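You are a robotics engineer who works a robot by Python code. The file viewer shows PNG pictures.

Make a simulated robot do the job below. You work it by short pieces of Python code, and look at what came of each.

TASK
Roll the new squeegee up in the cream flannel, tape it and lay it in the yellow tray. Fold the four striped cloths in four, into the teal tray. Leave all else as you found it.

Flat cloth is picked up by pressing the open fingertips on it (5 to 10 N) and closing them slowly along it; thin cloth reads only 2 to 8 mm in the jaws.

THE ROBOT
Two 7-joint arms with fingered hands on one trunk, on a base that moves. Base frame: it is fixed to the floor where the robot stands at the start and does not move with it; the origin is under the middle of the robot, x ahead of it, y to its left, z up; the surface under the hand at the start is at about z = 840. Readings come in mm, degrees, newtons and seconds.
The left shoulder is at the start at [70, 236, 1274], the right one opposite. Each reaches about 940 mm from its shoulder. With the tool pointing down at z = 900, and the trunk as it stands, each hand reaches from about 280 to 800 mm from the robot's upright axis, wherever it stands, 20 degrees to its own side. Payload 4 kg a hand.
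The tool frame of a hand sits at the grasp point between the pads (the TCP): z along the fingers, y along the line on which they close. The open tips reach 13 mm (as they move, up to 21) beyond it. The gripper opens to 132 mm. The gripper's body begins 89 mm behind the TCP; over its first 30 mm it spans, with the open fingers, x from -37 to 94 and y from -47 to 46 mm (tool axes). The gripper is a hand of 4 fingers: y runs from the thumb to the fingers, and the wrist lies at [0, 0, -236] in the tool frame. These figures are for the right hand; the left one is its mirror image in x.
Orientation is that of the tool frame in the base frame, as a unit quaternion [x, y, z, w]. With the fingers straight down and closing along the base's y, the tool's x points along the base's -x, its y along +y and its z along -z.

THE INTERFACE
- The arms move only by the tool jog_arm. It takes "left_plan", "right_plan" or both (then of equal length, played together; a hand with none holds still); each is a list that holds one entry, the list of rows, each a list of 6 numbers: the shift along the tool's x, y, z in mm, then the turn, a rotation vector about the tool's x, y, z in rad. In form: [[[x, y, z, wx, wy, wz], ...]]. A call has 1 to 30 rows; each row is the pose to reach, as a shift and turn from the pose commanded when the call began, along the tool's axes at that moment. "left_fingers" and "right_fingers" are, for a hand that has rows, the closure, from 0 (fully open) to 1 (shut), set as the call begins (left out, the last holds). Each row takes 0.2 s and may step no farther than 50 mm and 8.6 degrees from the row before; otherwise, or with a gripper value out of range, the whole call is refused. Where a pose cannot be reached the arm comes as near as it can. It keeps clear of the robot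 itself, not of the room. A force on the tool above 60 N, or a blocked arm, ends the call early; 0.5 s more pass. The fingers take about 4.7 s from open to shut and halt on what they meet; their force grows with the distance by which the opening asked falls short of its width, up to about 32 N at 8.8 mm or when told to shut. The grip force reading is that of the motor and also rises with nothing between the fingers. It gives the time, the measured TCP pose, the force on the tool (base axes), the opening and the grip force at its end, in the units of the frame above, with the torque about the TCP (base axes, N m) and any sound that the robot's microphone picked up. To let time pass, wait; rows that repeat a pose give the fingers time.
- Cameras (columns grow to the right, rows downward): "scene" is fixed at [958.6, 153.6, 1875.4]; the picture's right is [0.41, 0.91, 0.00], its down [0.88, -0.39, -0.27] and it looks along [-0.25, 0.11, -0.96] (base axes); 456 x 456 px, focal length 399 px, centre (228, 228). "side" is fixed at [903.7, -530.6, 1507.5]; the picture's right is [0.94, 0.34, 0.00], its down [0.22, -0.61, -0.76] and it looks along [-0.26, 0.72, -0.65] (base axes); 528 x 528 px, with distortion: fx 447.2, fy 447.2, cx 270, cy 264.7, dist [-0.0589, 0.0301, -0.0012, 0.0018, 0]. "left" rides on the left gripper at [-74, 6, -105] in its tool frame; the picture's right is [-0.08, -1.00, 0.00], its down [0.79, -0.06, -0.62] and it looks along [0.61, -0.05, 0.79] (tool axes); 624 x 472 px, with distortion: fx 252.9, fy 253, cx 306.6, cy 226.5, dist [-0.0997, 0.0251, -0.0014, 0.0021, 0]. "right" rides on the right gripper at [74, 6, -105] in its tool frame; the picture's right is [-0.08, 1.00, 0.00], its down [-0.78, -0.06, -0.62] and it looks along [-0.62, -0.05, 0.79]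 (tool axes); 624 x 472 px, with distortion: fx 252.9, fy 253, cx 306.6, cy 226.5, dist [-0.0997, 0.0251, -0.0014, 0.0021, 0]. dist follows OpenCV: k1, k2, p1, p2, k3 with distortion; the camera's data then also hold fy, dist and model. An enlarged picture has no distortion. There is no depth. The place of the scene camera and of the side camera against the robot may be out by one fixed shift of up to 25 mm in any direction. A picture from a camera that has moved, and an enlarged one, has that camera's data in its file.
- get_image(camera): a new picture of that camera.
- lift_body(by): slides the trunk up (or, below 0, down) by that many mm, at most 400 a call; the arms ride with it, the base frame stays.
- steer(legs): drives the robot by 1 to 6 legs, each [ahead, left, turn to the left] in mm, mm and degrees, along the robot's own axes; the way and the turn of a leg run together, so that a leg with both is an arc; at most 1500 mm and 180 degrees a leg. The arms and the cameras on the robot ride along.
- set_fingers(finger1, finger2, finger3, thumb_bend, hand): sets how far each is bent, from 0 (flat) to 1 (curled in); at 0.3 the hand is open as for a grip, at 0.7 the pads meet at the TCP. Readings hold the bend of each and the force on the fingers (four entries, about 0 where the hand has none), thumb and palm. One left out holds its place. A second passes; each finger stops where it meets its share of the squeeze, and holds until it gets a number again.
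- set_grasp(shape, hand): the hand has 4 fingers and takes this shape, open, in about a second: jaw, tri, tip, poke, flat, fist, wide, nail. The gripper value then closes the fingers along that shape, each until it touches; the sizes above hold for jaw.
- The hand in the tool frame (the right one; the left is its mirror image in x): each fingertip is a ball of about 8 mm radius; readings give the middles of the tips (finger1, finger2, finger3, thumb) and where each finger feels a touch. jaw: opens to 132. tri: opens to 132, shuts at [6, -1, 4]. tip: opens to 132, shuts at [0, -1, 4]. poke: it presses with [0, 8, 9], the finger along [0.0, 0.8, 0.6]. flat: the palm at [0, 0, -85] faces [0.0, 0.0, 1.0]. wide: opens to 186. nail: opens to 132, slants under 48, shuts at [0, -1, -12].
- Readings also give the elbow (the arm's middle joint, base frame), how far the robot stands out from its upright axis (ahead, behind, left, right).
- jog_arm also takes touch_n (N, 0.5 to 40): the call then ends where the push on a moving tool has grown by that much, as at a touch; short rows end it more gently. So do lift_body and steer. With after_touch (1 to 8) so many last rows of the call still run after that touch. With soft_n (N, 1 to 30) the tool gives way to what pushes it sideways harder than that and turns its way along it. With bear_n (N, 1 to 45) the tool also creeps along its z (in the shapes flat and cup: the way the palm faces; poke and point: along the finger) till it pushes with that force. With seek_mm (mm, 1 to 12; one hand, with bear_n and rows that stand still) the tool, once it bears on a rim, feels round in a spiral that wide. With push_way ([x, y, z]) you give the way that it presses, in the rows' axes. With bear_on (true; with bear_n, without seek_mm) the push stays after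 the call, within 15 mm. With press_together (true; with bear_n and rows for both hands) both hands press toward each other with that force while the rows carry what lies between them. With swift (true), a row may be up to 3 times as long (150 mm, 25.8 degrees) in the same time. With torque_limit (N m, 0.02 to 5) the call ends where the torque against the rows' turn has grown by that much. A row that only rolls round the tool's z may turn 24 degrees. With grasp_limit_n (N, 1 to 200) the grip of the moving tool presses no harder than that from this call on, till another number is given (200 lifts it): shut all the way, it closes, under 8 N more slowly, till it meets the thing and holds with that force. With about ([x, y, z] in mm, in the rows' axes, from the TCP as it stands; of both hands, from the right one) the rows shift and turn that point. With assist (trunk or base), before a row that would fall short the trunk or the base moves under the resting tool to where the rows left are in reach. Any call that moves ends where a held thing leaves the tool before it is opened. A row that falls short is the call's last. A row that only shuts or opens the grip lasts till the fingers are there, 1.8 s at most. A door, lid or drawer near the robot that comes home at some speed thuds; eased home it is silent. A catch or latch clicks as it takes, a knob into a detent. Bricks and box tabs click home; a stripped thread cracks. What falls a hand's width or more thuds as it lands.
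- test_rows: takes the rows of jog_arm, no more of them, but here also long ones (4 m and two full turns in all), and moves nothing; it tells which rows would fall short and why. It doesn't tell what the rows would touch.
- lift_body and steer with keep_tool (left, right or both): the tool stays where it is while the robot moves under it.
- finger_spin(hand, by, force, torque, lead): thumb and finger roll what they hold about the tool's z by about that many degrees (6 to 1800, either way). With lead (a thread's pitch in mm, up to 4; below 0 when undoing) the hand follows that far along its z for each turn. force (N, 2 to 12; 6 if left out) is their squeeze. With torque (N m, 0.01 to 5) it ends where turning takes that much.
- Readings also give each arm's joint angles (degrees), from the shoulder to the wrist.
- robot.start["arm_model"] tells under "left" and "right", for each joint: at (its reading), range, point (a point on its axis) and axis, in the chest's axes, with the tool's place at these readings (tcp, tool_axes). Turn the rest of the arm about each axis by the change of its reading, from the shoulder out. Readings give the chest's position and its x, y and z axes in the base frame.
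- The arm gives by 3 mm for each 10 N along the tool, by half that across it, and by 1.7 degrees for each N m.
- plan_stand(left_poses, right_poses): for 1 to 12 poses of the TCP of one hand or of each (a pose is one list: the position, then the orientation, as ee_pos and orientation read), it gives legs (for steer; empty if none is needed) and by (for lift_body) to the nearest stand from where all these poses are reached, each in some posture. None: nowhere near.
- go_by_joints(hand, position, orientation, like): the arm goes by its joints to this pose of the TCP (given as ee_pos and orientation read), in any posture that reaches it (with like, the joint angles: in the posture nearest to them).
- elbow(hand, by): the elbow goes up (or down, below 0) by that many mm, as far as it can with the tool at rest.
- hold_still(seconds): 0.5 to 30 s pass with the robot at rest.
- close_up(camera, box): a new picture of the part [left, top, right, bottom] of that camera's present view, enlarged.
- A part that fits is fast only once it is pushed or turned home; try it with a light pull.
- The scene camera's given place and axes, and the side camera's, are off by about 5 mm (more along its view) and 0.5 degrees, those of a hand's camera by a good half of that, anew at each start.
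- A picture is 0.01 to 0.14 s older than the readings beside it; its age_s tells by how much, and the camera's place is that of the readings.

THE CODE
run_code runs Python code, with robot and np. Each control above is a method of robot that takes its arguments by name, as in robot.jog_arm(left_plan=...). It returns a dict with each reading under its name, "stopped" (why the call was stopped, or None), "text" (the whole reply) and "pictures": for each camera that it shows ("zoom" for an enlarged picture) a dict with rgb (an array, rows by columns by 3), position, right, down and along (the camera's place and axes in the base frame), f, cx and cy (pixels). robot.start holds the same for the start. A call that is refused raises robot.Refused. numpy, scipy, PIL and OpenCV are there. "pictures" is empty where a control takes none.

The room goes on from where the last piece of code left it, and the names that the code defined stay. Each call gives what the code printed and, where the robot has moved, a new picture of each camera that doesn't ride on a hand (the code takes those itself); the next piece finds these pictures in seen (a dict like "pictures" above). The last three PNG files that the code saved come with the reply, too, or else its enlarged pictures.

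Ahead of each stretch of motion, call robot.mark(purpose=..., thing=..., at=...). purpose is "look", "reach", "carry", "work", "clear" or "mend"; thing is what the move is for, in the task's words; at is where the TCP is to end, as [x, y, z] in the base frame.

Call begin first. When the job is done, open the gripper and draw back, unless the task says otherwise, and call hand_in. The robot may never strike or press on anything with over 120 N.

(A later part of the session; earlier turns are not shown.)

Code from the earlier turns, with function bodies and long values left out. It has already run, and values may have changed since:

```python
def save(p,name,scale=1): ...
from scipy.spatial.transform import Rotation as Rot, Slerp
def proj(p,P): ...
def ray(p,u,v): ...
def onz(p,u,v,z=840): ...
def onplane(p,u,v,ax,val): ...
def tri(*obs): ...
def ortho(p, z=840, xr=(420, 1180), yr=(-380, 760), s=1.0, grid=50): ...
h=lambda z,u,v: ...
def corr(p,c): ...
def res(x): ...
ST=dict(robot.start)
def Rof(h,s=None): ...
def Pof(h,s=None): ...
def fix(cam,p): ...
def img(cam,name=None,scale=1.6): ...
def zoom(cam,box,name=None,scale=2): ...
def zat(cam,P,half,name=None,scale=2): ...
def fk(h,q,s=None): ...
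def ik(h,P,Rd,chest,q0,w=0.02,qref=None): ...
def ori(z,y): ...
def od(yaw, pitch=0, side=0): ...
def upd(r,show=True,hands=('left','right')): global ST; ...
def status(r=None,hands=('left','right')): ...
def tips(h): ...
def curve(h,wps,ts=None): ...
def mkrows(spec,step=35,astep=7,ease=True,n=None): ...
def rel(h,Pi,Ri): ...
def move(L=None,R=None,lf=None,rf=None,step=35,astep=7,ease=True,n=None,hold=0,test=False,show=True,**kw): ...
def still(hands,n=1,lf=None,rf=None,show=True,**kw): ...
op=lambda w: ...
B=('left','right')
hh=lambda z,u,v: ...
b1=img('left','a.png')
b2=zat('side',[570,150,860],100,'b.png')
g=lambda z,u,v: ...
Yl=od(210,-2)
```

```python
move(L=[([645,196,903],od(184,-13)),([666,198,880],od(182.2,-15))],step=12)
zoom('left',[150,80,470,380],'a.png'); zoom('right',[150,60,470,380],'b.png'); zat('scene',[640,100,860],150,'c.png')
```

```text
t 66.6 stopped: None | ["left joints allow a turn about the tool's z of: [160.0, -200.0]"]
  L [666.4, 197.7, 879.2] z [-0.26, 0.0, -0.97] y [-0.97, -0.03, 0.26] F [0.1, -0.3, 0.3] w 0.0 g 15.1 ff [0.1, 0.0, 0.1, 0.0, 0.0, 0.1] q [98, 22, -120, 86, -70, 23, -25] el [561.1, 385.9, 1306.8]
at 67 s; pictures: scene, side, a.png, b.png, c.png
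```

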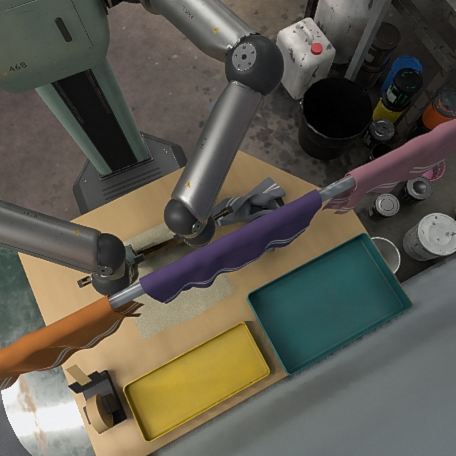

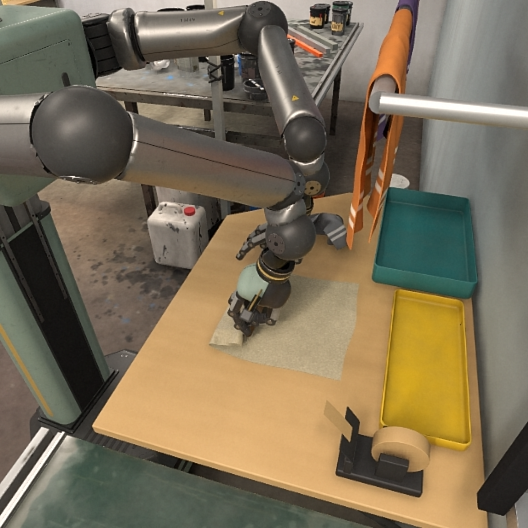

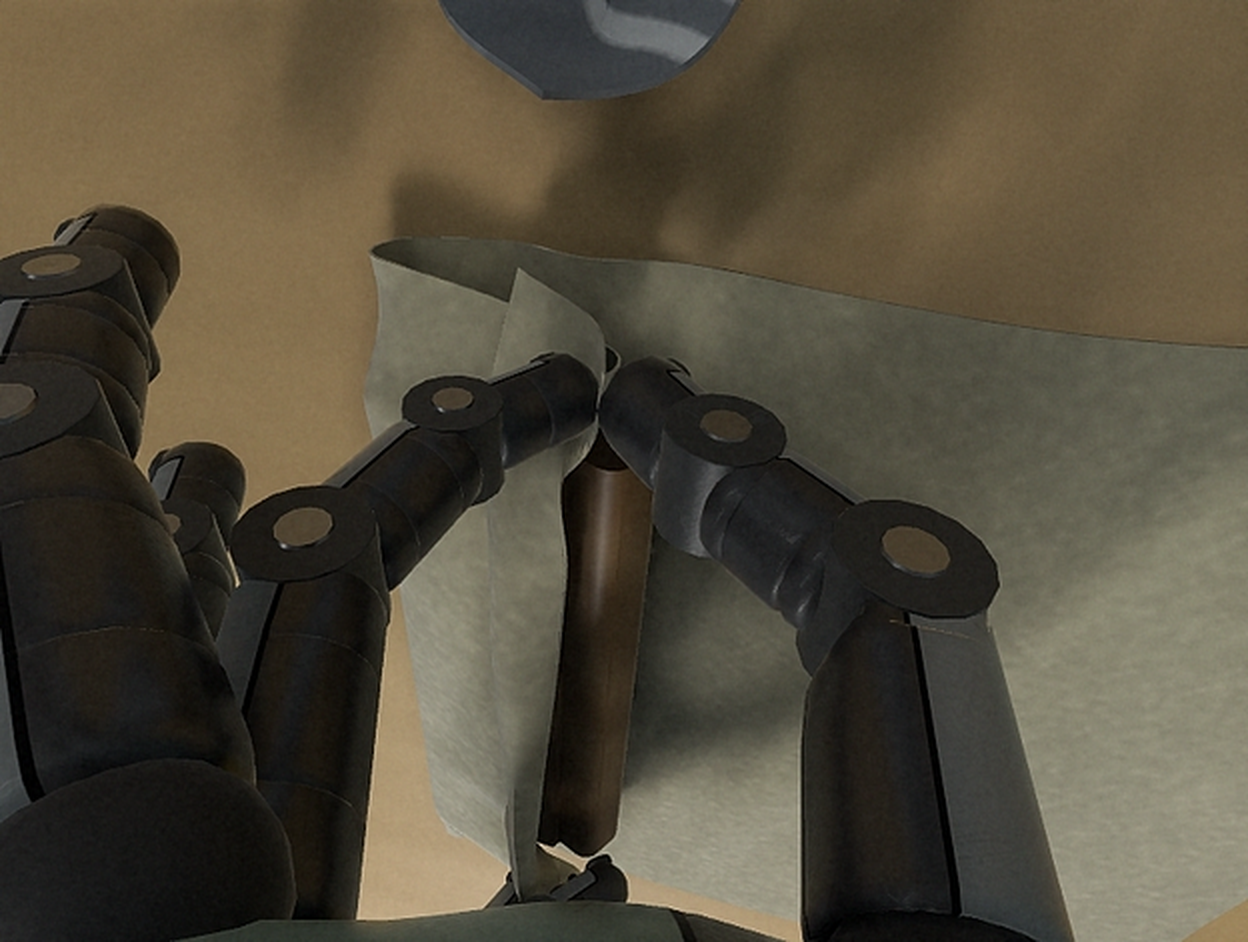

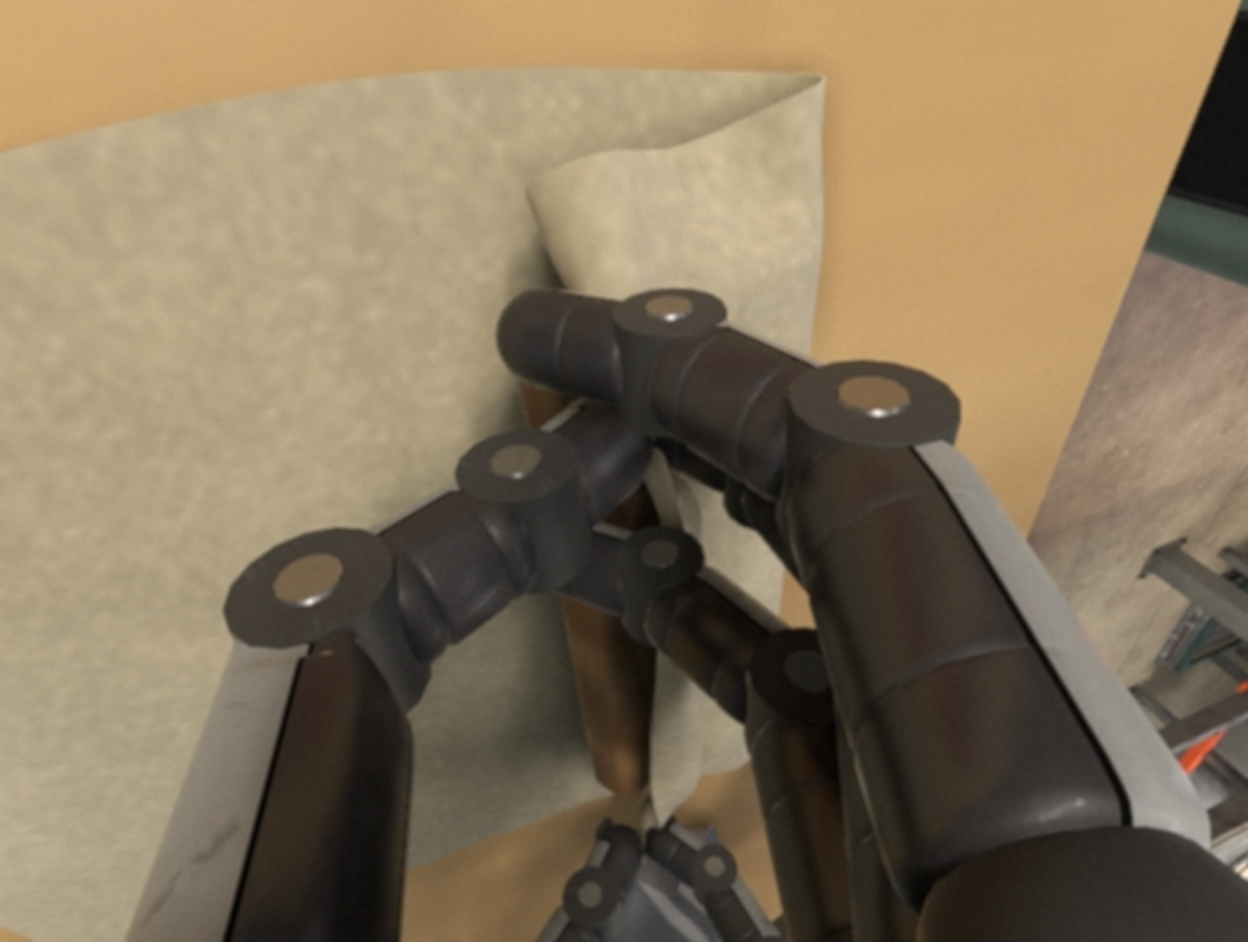

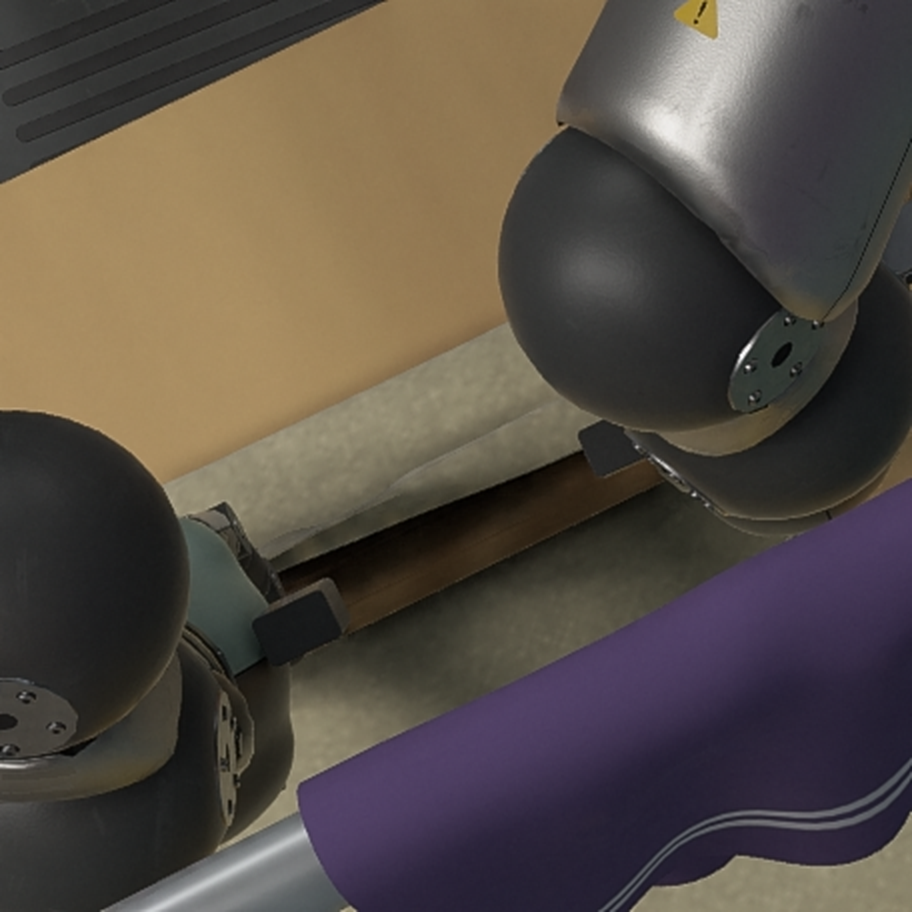

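```python
robot.mark(purpose='clear',thing='the cream flannel',at=[668,3,908])
move(L=[([668,198,878],None)],R=[([674,6,884],None)],lf=op(26),rf=op(26),n=3,ease=False,show=False)
move(L=[([670,200,906],od(182.2,-10))],R=[([676,4,910],od(182.2,-12))],step=14,show=False)
robot.mark(purpose='reach',thing='the cream flannel',at=[610,-22,857])
move(L=[([604,196,900],od(182.2,-2))],R=[([612,-20,900],od(182.2,-2))],step=25,show=False)
upd(robot.set_grasp(shape='tip',hand='right'))
c1=img('left','a.png'); c2=img('right','b.png'); c3=zat('side',[630,60,860],150,'c.png')
```

```text
t 72.0 stopped: None | []
  L [603.4, 196.1, 900.4] z [-0.04, -0.0, -1.0] y [-1.0, -0.03, 0.04] F [0.1, -0.2, 0.2] w 26.8 g 0.1 ff [0.1, 0.1, 0.0, 0.0, 0.0, 0.0] q [102, 32, -118, 116, -67, 3, -7] el [533.9, 445.1, 1326.9]
  R [611.2, -19.6, 900.4] z [-0.04, -0.0, -1.0] y [-1.0, -0.03, 0.04] F [-0.2, 0.2, -0.1] w 124.6 g 0.0 ff [0.0, 0.0, 0.1, 0.1, 0.0, 0.0] q [107, 16, -123, 109, -58, 9, -2] el [557.9, -258.1, 1359.1]
at 72 s; pictures: scene, side, a.png, b.png, c.png
```

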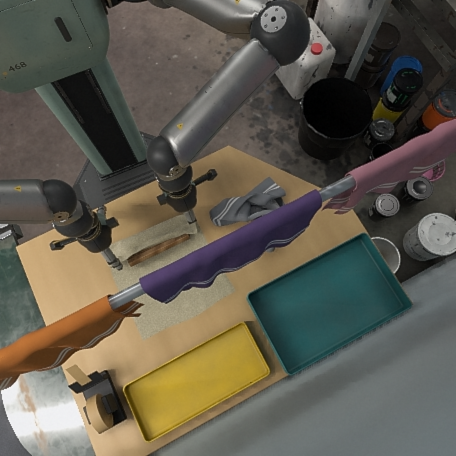

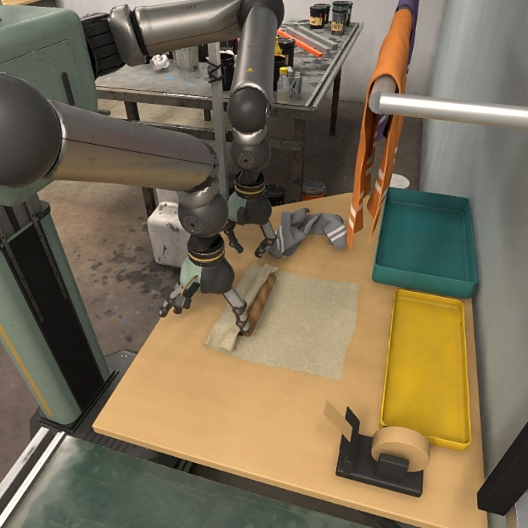

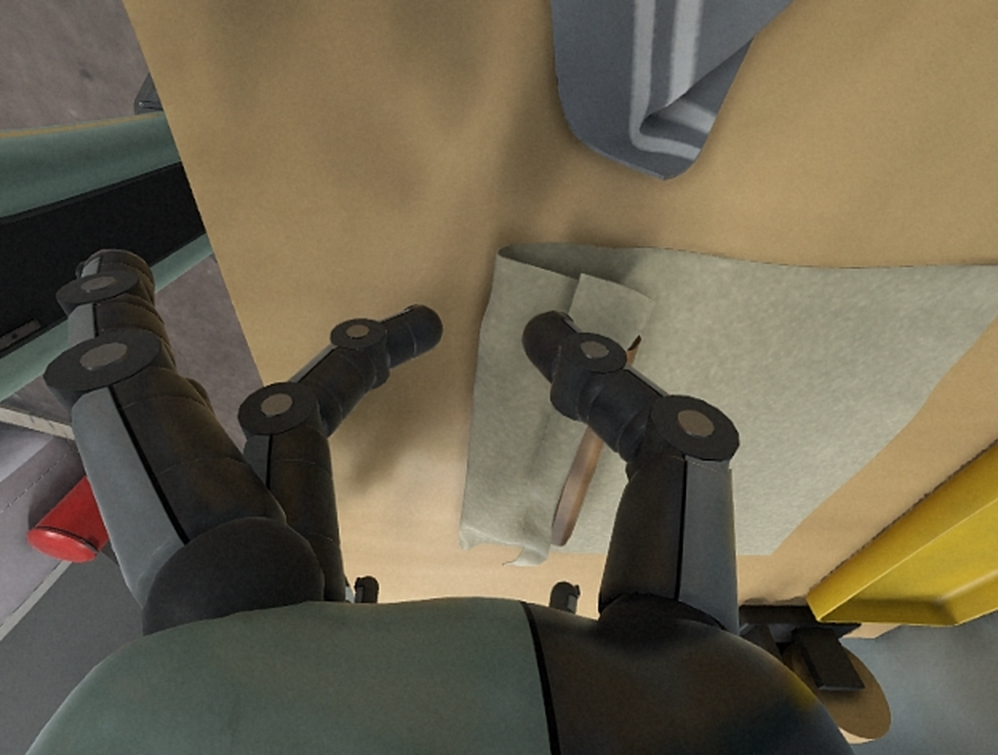

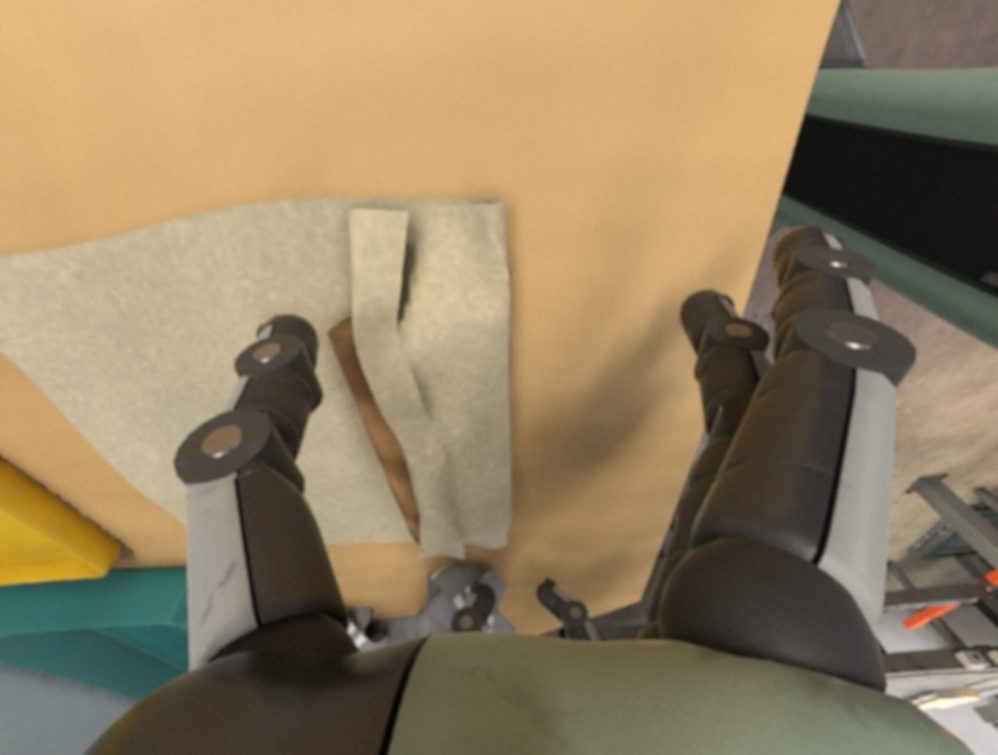

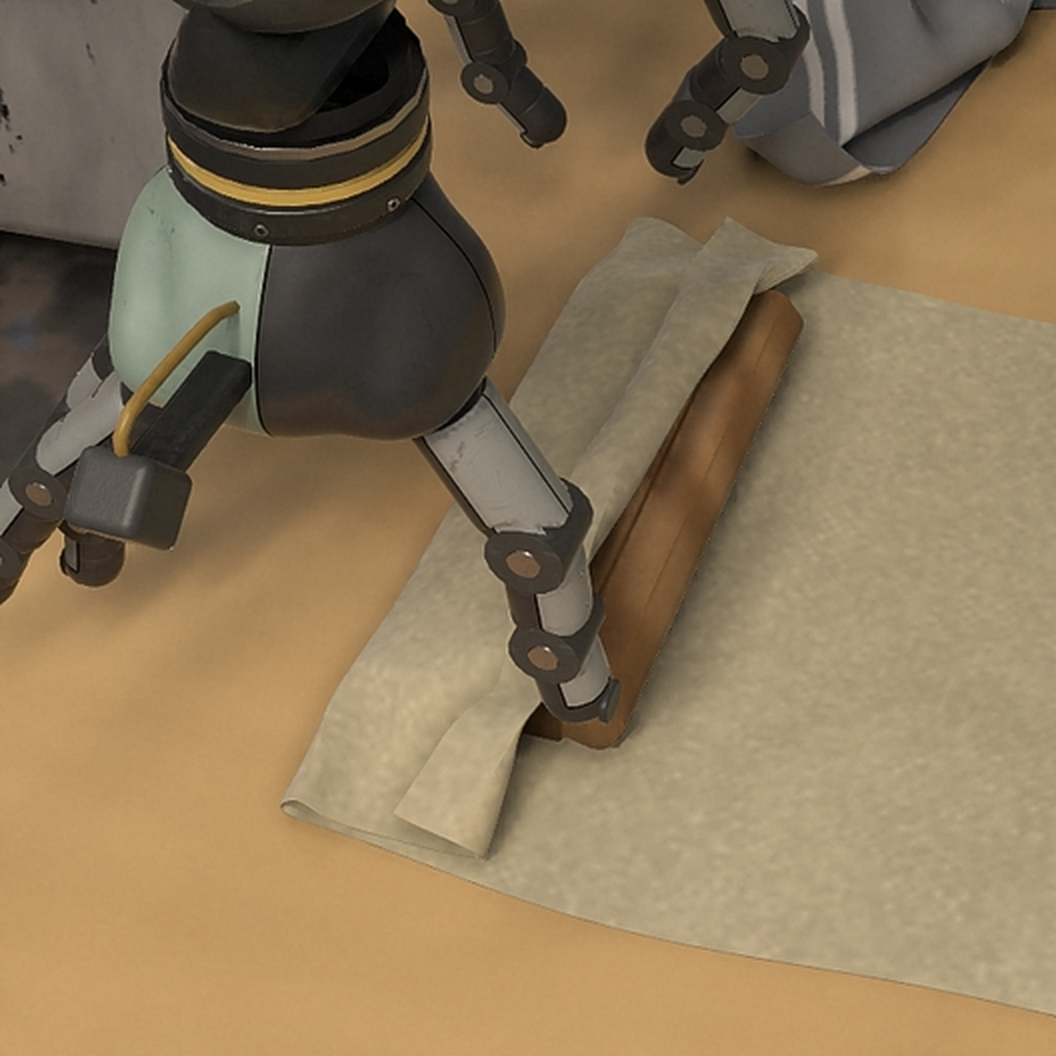

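```python
print('fold R',tri(hh(c3,281,805),g(c2,504,203)))
print('fold L',tri(hh(c3,633,220),g(c1,498,252)))
print('hem R',tri(hh(c3,487,856),g(c2,351,210)), tri(hh(c3,395,813),g(c2,408,212)))
print('hem L',tri(hh(c3,817,256),g(c1,656,298)), tri(hh(c3,727,217),g(c1,580,274)))
ortho(c2,z=848,xr=(540,720),yr=(-80,60),s=5,grid=20).save('a.png')
ortho(c1,z=848,xr=(540,720),yr=(110,250),s=5,grid=20).save('b.png')
ortho(zat('scene',[640,85,850],170),z=852,xr=(540,740),yr=(-80,250),s=3,grid=20).save('c.png')
```

```text
fold R (array([601. , -47.2, 848.9]), [0.5, 0.5])
fold L (array([604. , 204.6, 853.2]), [0.7, 0.7])
hem R (array([659.5, -47.4, 850.5]), [2.1, 2.1]) (array([635.7, -49.3, 861.5]), [1.0, 1.0])
hem L (array([669. , 197.5, 862.8]), [0.9, 0.9]) (array([636.2, 204.3, 863.9]), [0.5, 0.5])
at 72 s; pictures: a.png, b.png, c.png
```

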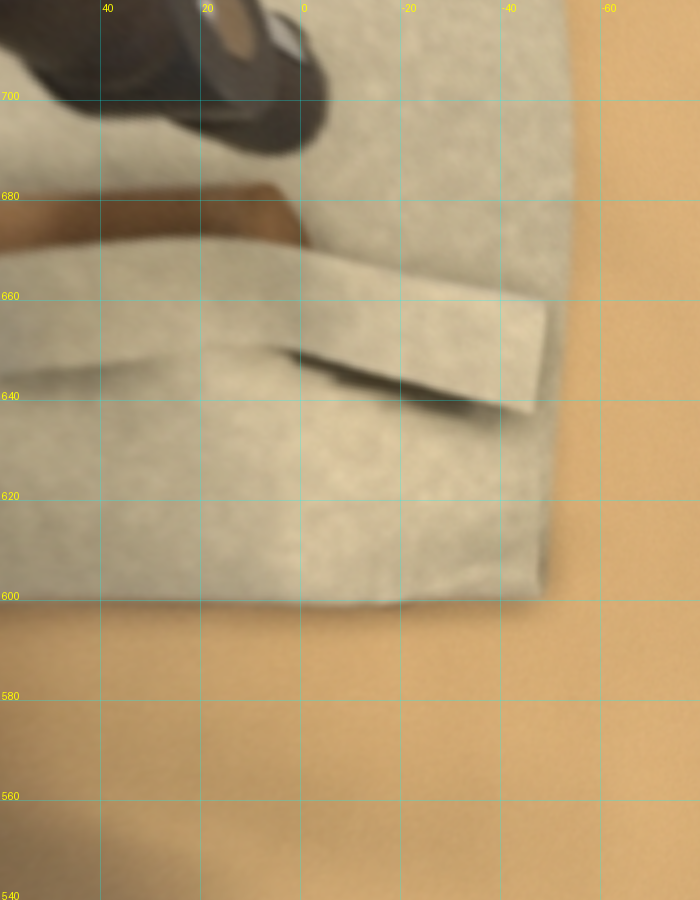

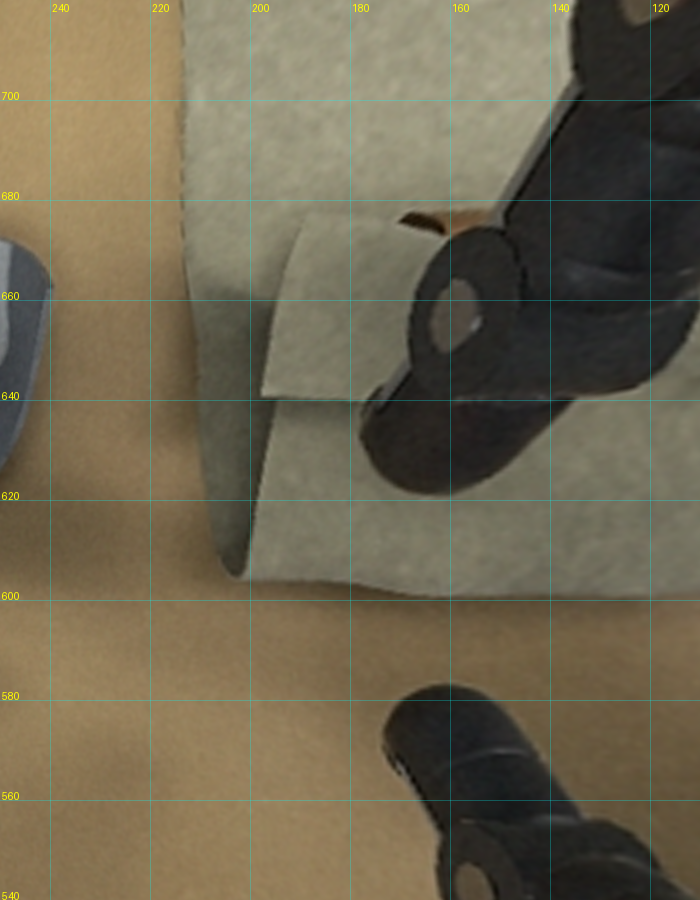

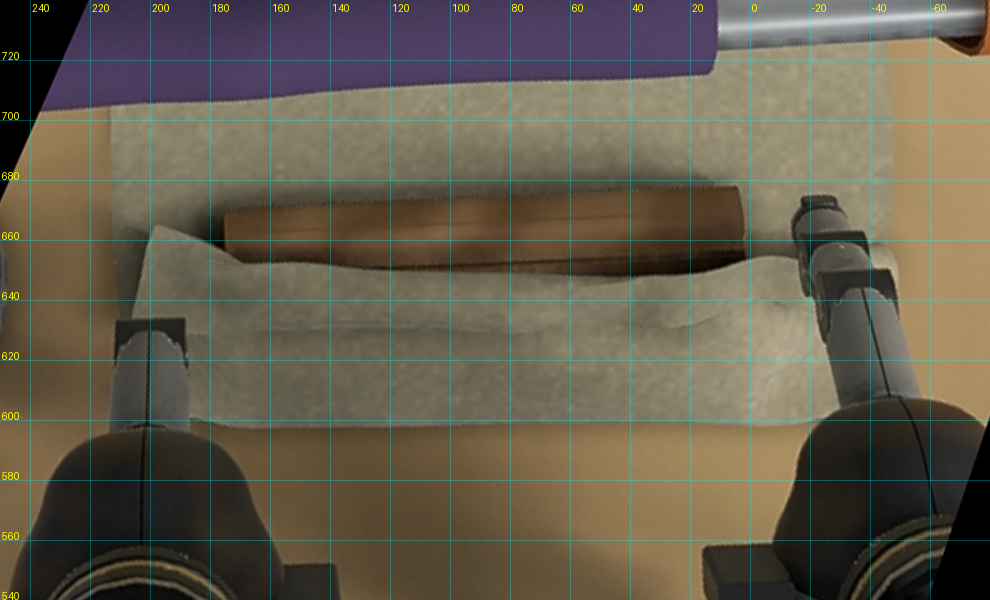

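```python
Y2=od(181,-2)
move(L=[([604,192,880],Y2)],R=[([604,-20,880],Y2)],lf=op(23),rf=op(23),n=14,hold=4,show=False)
move(L=[([605,191.5,858],Y2)],R=[([604,-20,858],Y2)],step=10,show=False)
still(B,n=4,bear_n=6)
d=np.array([4,0,0])
move(L=[Pof('left')+d],R=[Pof('right')+d],n=4,ease=False,hold=3,lf=1,rf=1,bear_n=6,grasp_limit_n=22)
print(ST['left_fingertips'],ST['right_fingertips'])
zoom('left',[200,110,420,310],'a.png'); zoom('right',[190,100,410,300],'b.png'); zat('side',[620,40,860],130,'c.png')
```

```text
t 78.0 stopped: None | ["left joints allow a turn about the tool's z of: [170.0, -180.0]", "right joints allow a turn about the tool's z of: [180.0, -180.0]"]
  L [605.9, 191.6, 857.6] z [-0.03, 0.0, -1.0] y [-1.0, -0.01, 0.03] F [0.3, 0.9, 5.3] w 22.2 g 0.0 ff [0.1, 0.0, 0.0, 0.0, 0.0, 0.0] q [97, 30, -119, 112, -64, -2, -10] el [544.1, 433.0, 1298.8]
  R [604.7, -20.7, 856.5] z [-0.04, -0.0, -1.0] y [-1.0, -0.02, 0.04] F [1.0, -0.6, 6.7] w 23.2 g 0.1 ff [0.1, 0.1, 0.1, 0.0, 0.1, 0.0] q [102, 15, -125, 107, -56, 4, -2] el [565.9, -252.0, 1328.1]
t 81.5 stopped: None | ["left joints allow a turn about the tool's z of: [170.0, -180.0]", "right joints allow a turn about the tool's z of: [180.0, -180.0]"]
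  L [608.5, 191.5, 857.5] z [-0.04, 0.0, -1.0] y [-1.0, -0.01, 0.04] F [-1.6, 0.3, 4.8] w 0.0 g 22.0 ff [0.0, 0.0, 0.1, 0.0, 0.0, 0.1] q [97, 30, -119, 111, -64, -1, -10] el [545.1, 431.1, 1298.9]
  R [607.0, -20.3, 855.9] z [-0.04, -0.0, -1.0] y [-1.0, -0.02, 0.04] F [-1.6, 0.5, 6.6] w 0.0 g 22.3 ff [0.1, 0.0, 0.0, 0.0, 0.0, 0.1] q [102, 15, -125, 106, -56, 5, -2] el [565.9, -252.0, 1326.8]
[[-23.0, 78.5, 4.1], [0.0, 5.3, 6.9], [22.6, 78.0, 2.6], [-0.1, -4.7, 3.8]] [[22.9, 79.2, 3.2], [-0.1, 3.3, 4.3], [-22.5, 80.6, 3.1], [0.4, -8.2, 3.2]]
at 81 s; pictures: scene, side, a.png, b.png, c.png
```

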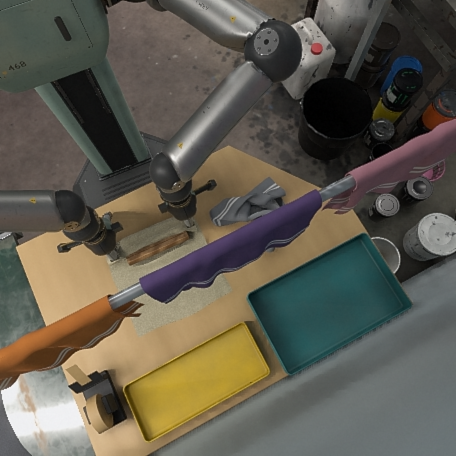

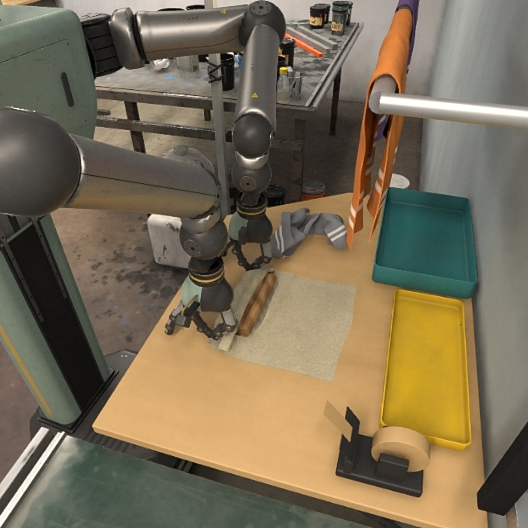

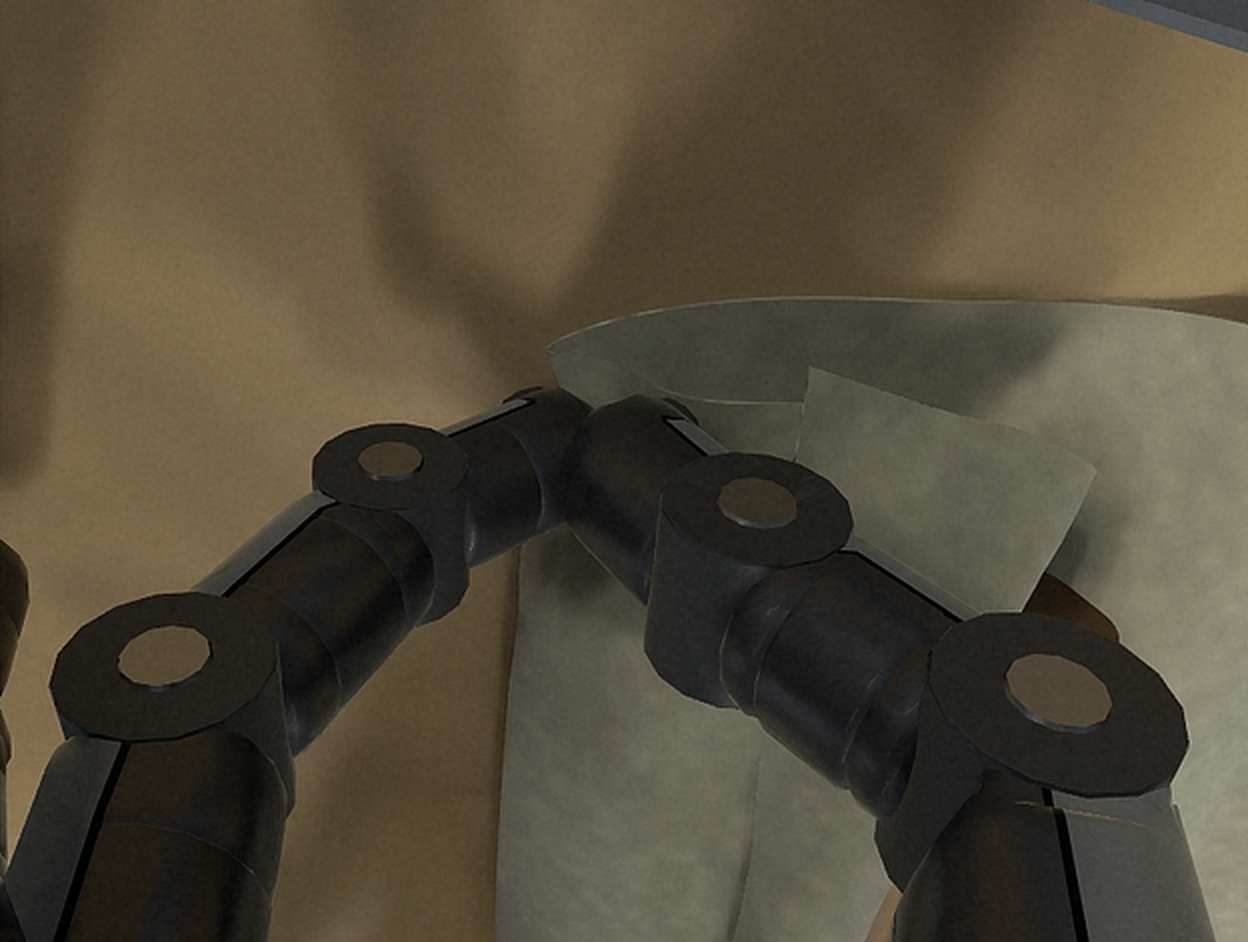

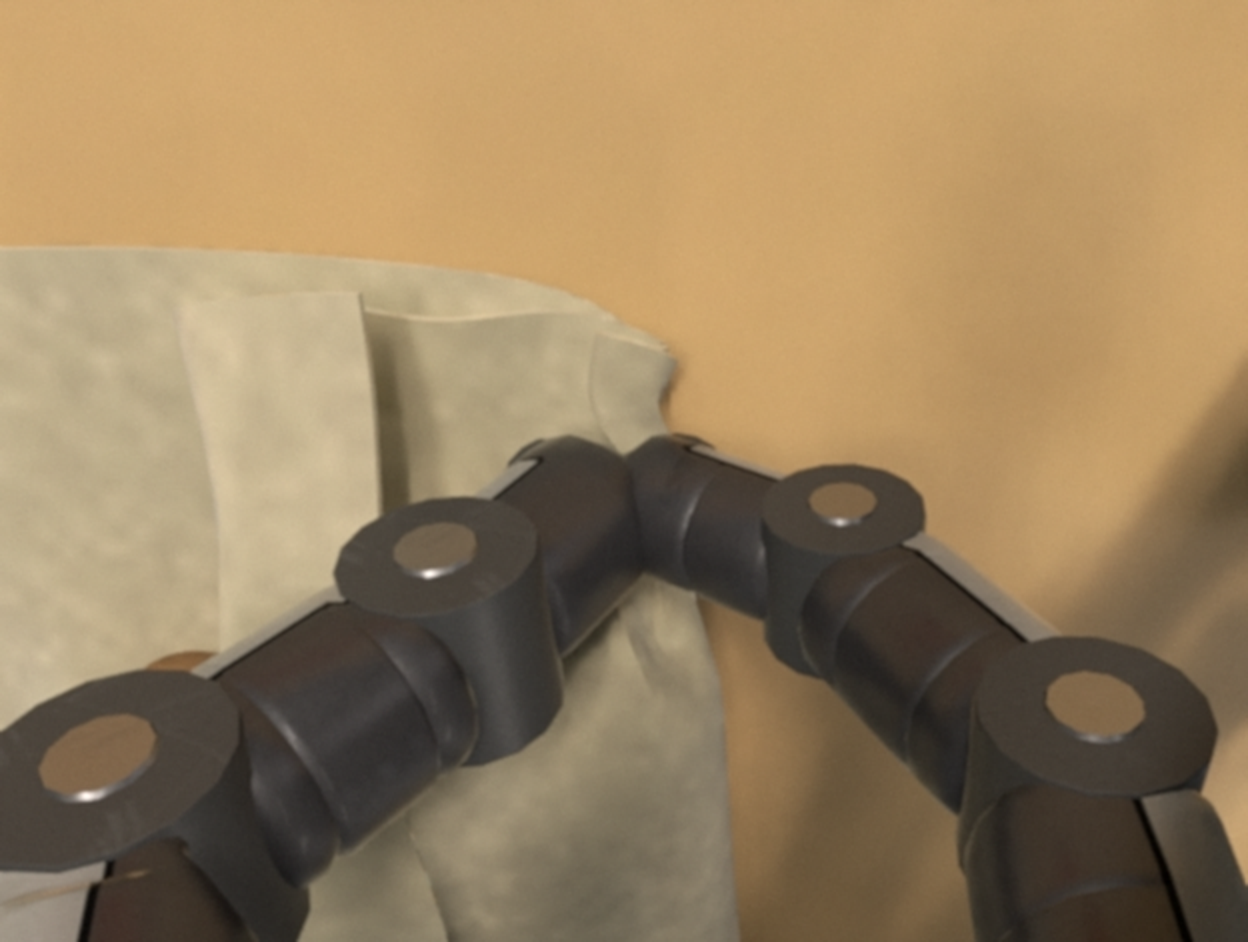

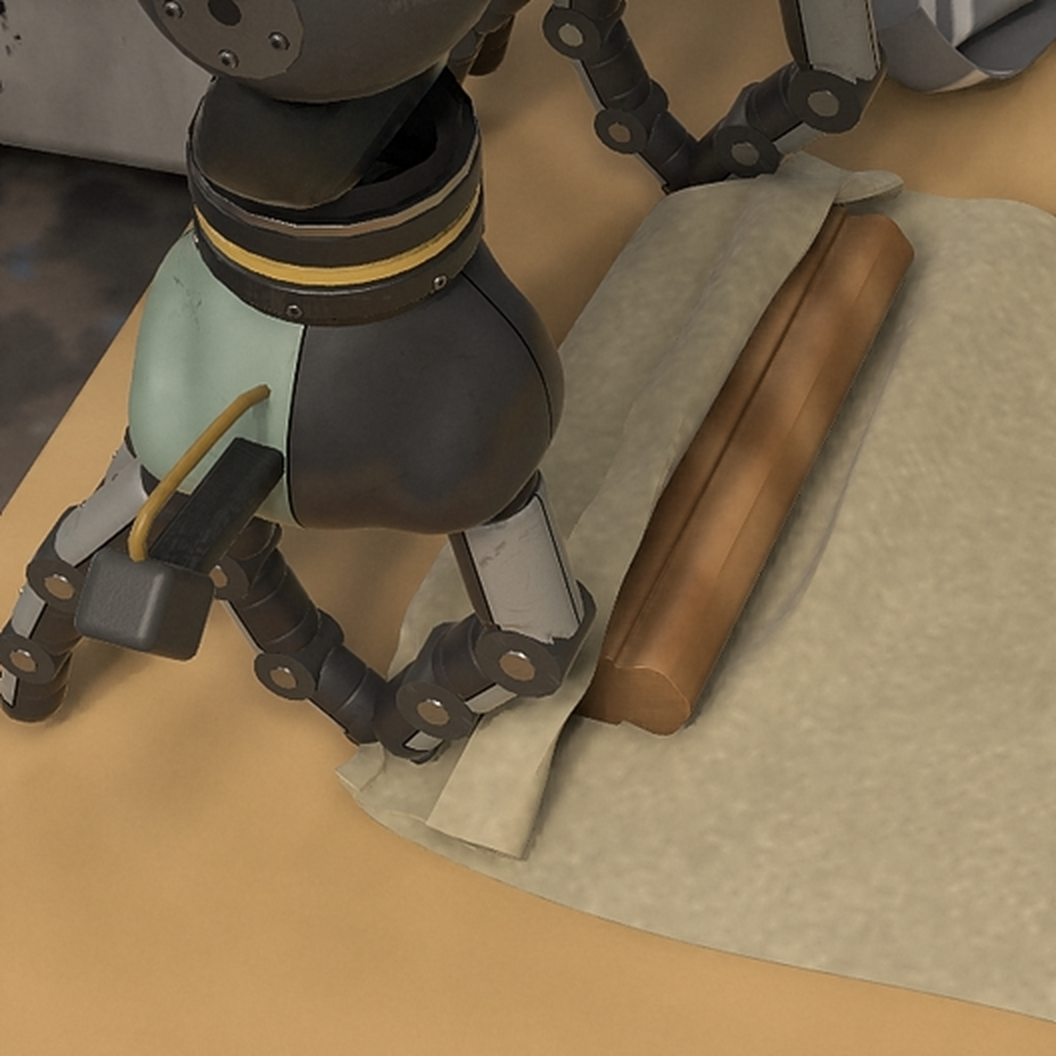

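```python
robot.mark(purpose='work',thing='the new squeegee in the cream flannel',at=[612,-20,872])
move(L=[([612,192,873],Y2)],R=[([611,-21,872],Y2)],step=7)
print(ST['left_fingertips'],ST['right_fingertips'])
zoom('left',[200,110,420,310],'a.png'); zoom('right',[190,100,410,300],'b.png'); zat('side',[620,40,860],130,'c.png')
```

```text
t 82.9 stopped: None | ["left joints allow a turn about the tool's z of: [170.0, -180.0]", "right joints allow a turn about the tool's z of: [180.0, -180.0]"]
  L [613.3, 192.3, 870.7] z [-0.03, 0.0, -1.0] y [-1.0, -0.02, 0.03] F [-0.2, 0.0, 0.0] w 0.0 g 7.5 ff [0.1, 0.0, 0.0, 0.1, 0.1, 0.0] q [99, 30, -118, 112, -65, 0, -10] el [542.0, 434.9, 1306.9]
  R [611.7, -21.0, 870.1] z [-0.03, -0.0, -1.0] y [-1.0, -0.02, 0.03] F [-0.2, 0.2, 0.0] w 0.0 g 4.6 ff [0.0, 0.0, 0.0, 0.0, 0.1, 0.0] q [104, 16, -124, 108, -57, 5, -2] el [563.9, -256.1, 1336.2]
[[-23.0, 78.5, 4.1], [0.0, 5.3, 6.9], [22.6, 78.0, 2.6], [0.1, -6.1, 1.7]] [[22.1, 75.6, 3.9], [-0.1, 3.3, 4.3], [-23.4, 75.4, 4.1], [0.4, -8.2, 3.2]]
at 83 s; pictures: scene, side, a.png, b.png, c.png
```

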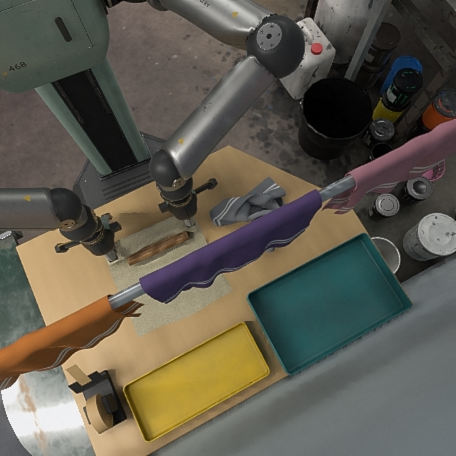

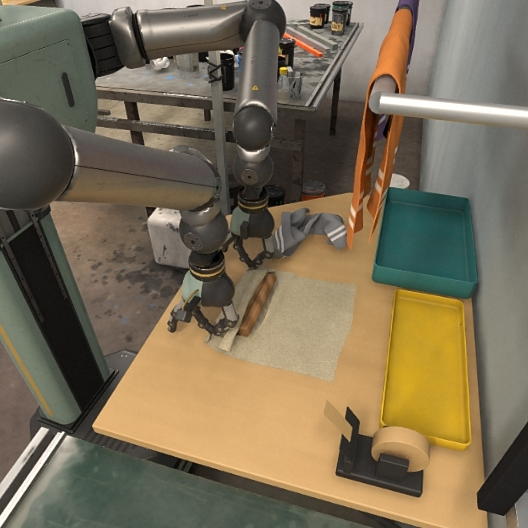

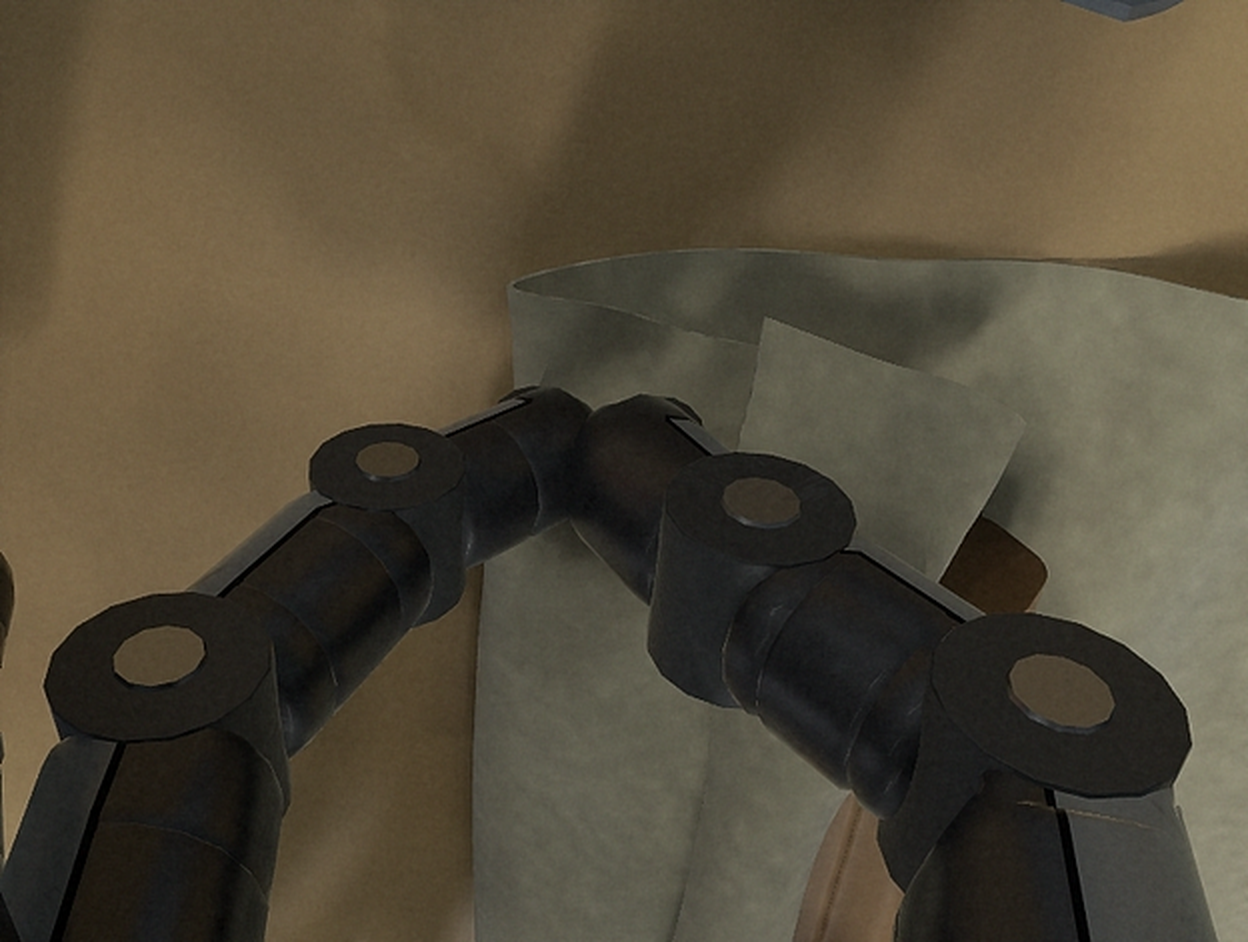

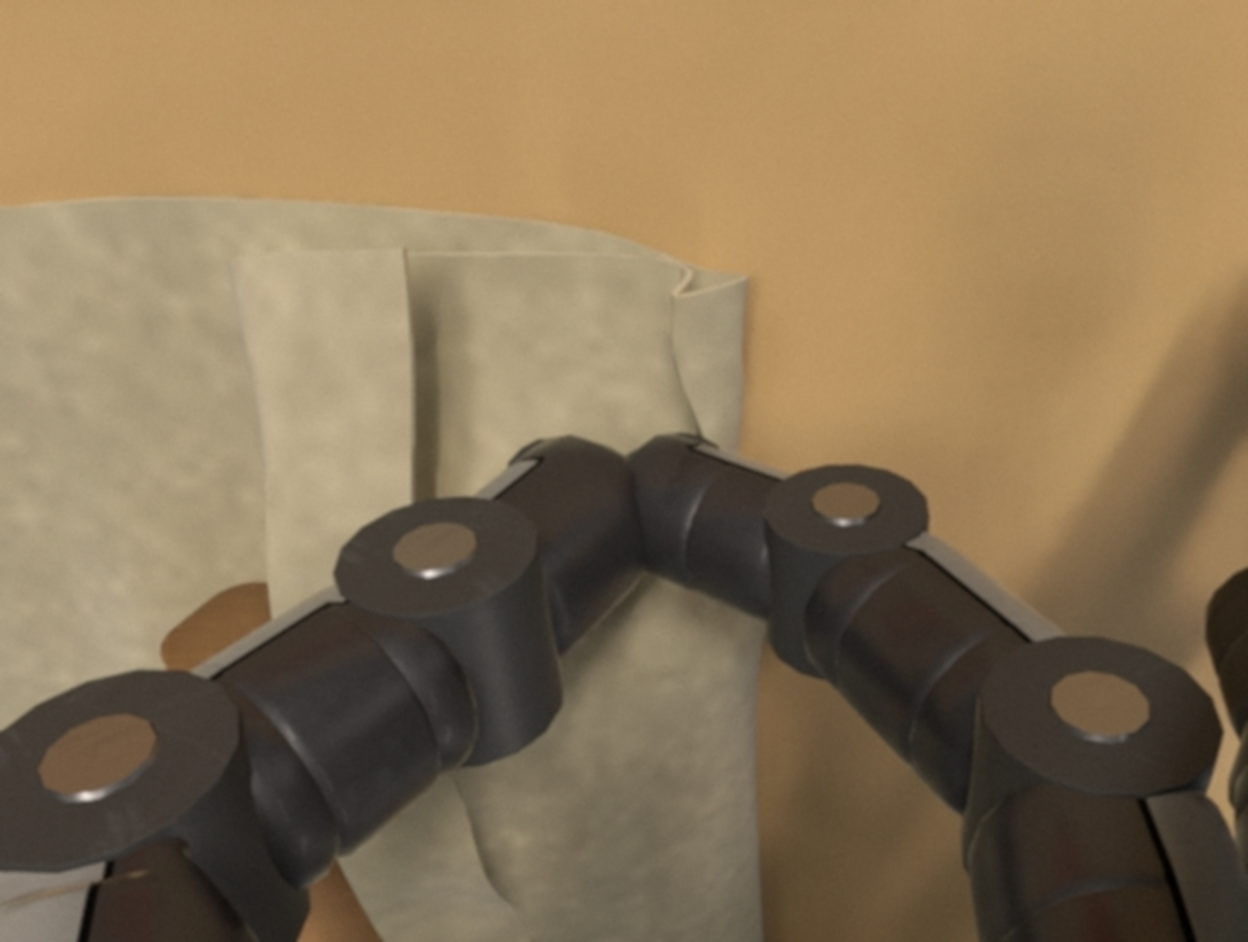

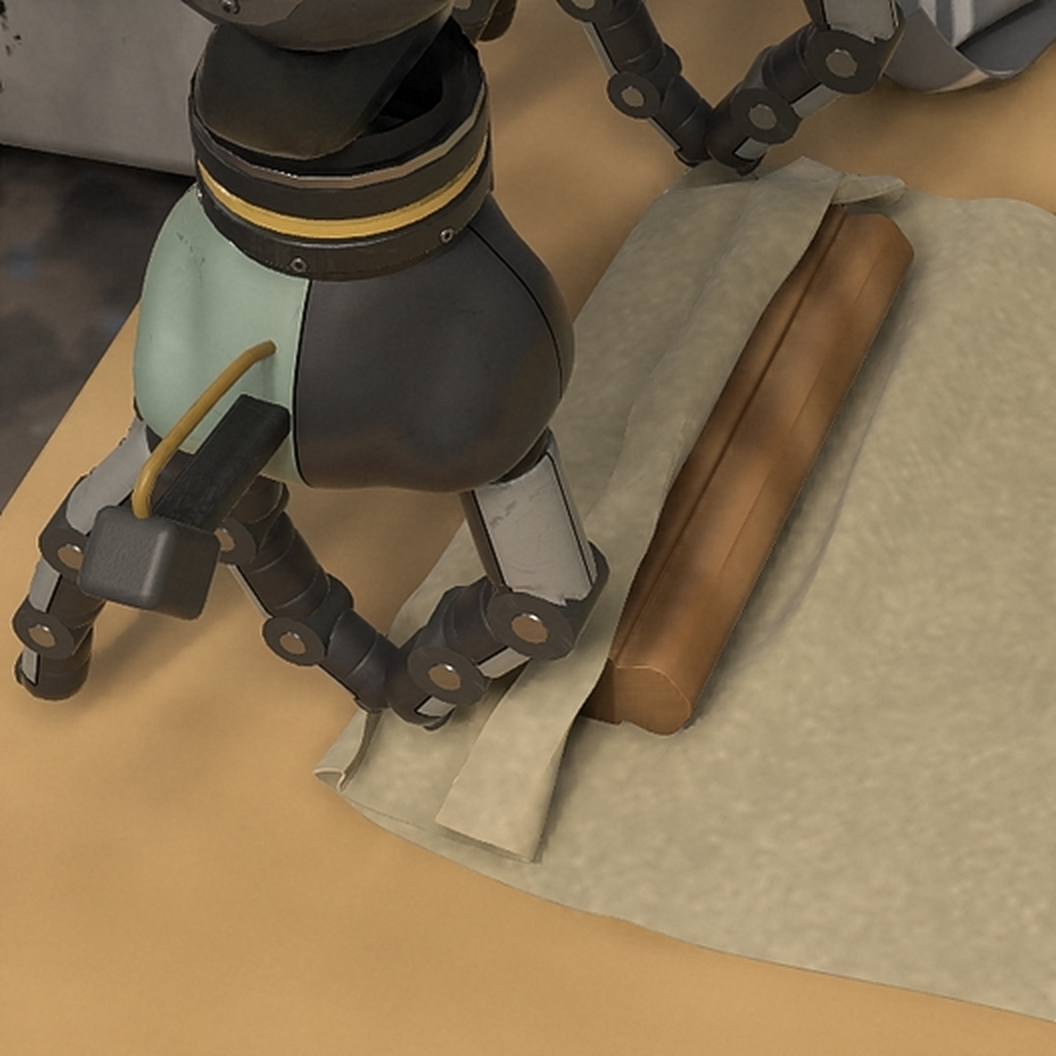

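```python
def rot_about(P,Rm,O,axis,deg):
    Q=Rot.from_rotvec(np.array(axis,float)/np.linalg.norm(axis)*np.radians(deg)).as_matrix()
    return np.array(O)+Q@(np.array(P)-O),Q@Rm
Rz=lambda d: Rot.from_rotvec([0,0,np.radians(d)]).as_matrix()
def odz(head,pitch=0,side=0,yaw=180): return Rz(head)@od(yaw,pitch,side)
robot.mark(purpose='mend',thing='the new squeegee in the cream flannel',at=[636,38,861])
move(L=[([604,190,896],odz(2,2)),([600,165,915],odz(2.7,14))],R=[([614,-12,895],odz(2,0)),([636,38,905],odz(2.7,5))],lf=op(60),rf=op(60),step=22,astep=5,show=False)
upd(robot.set_grasp(shape='jaw',hand='left'),show=False); upd(robot.set_grasp(shape='jaw',hand='right'),show=False)
RL=odz(2.7,40); offL=np.array([0,57.5,5.5])
tcpL=lambda C,Rm=RL: np.array(C,float)-Rm@offL
robot.mark(purpose='reach',thing='the new squeegee in the cream flannel',at=[636,38,861])
move(L=[(tcpL([560,146,872]),RL)],R=[([636,38,880],odz(2.7,5))],lf=op(100),rf=op(94),step=15,astep=4,hold=1)
print(tips('left').round(1),tips('right').round(1))
img('right','b.png'); zat('side',[630,60,890],150,'c.png'); img('left','a.png')
```

```text
t 88.8 stopped: None | ["left joints allow a turn about the tool's z of: [230.0, -120.0]", "right joints allow a turn about the tool's z of: [180.0, -180.0]"]
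  L [600.8, 147.8, 913.4] z [0.64, 0.03, -0.76] y [-0.76, -0.03, -0.65] F [-0.7, 0.4, 0.5] w 100.1 g 0.1 ff [0.0, 0.1, 0.0, 0.1, 0.1, 0.1] q [108, -3, -134, 136, -78, -45, 55] el [565.1, 242.9, 1360.0]
  R [636.3, 37.8, 880.2] z [0.08, 0.0, -1.0] y [-1.0, -0.05, -0.08] F [0.2, 0.2, 0.3] w 93.5 g 0.1 ff [0.1, 0.1, 0.0, 0.0, 0.0, 0.0] q [104, 7, -122, 103, -58, 2, 1] el [570.1, -202.1, 1342.0]
[[558.7 169.  871.2]
 [560.7 146.2 871.5]
 [562.  123.4 871.2]
 [649.  150.  948.4]] [[582.7  12.7 871. ]
 [581.6  35.4 870.9]
 [580.7  58.  870.5]
 [694.1  40.7 882. ]]
at 89 s; pictures: scene, side, b.png, c.png, a.png
```

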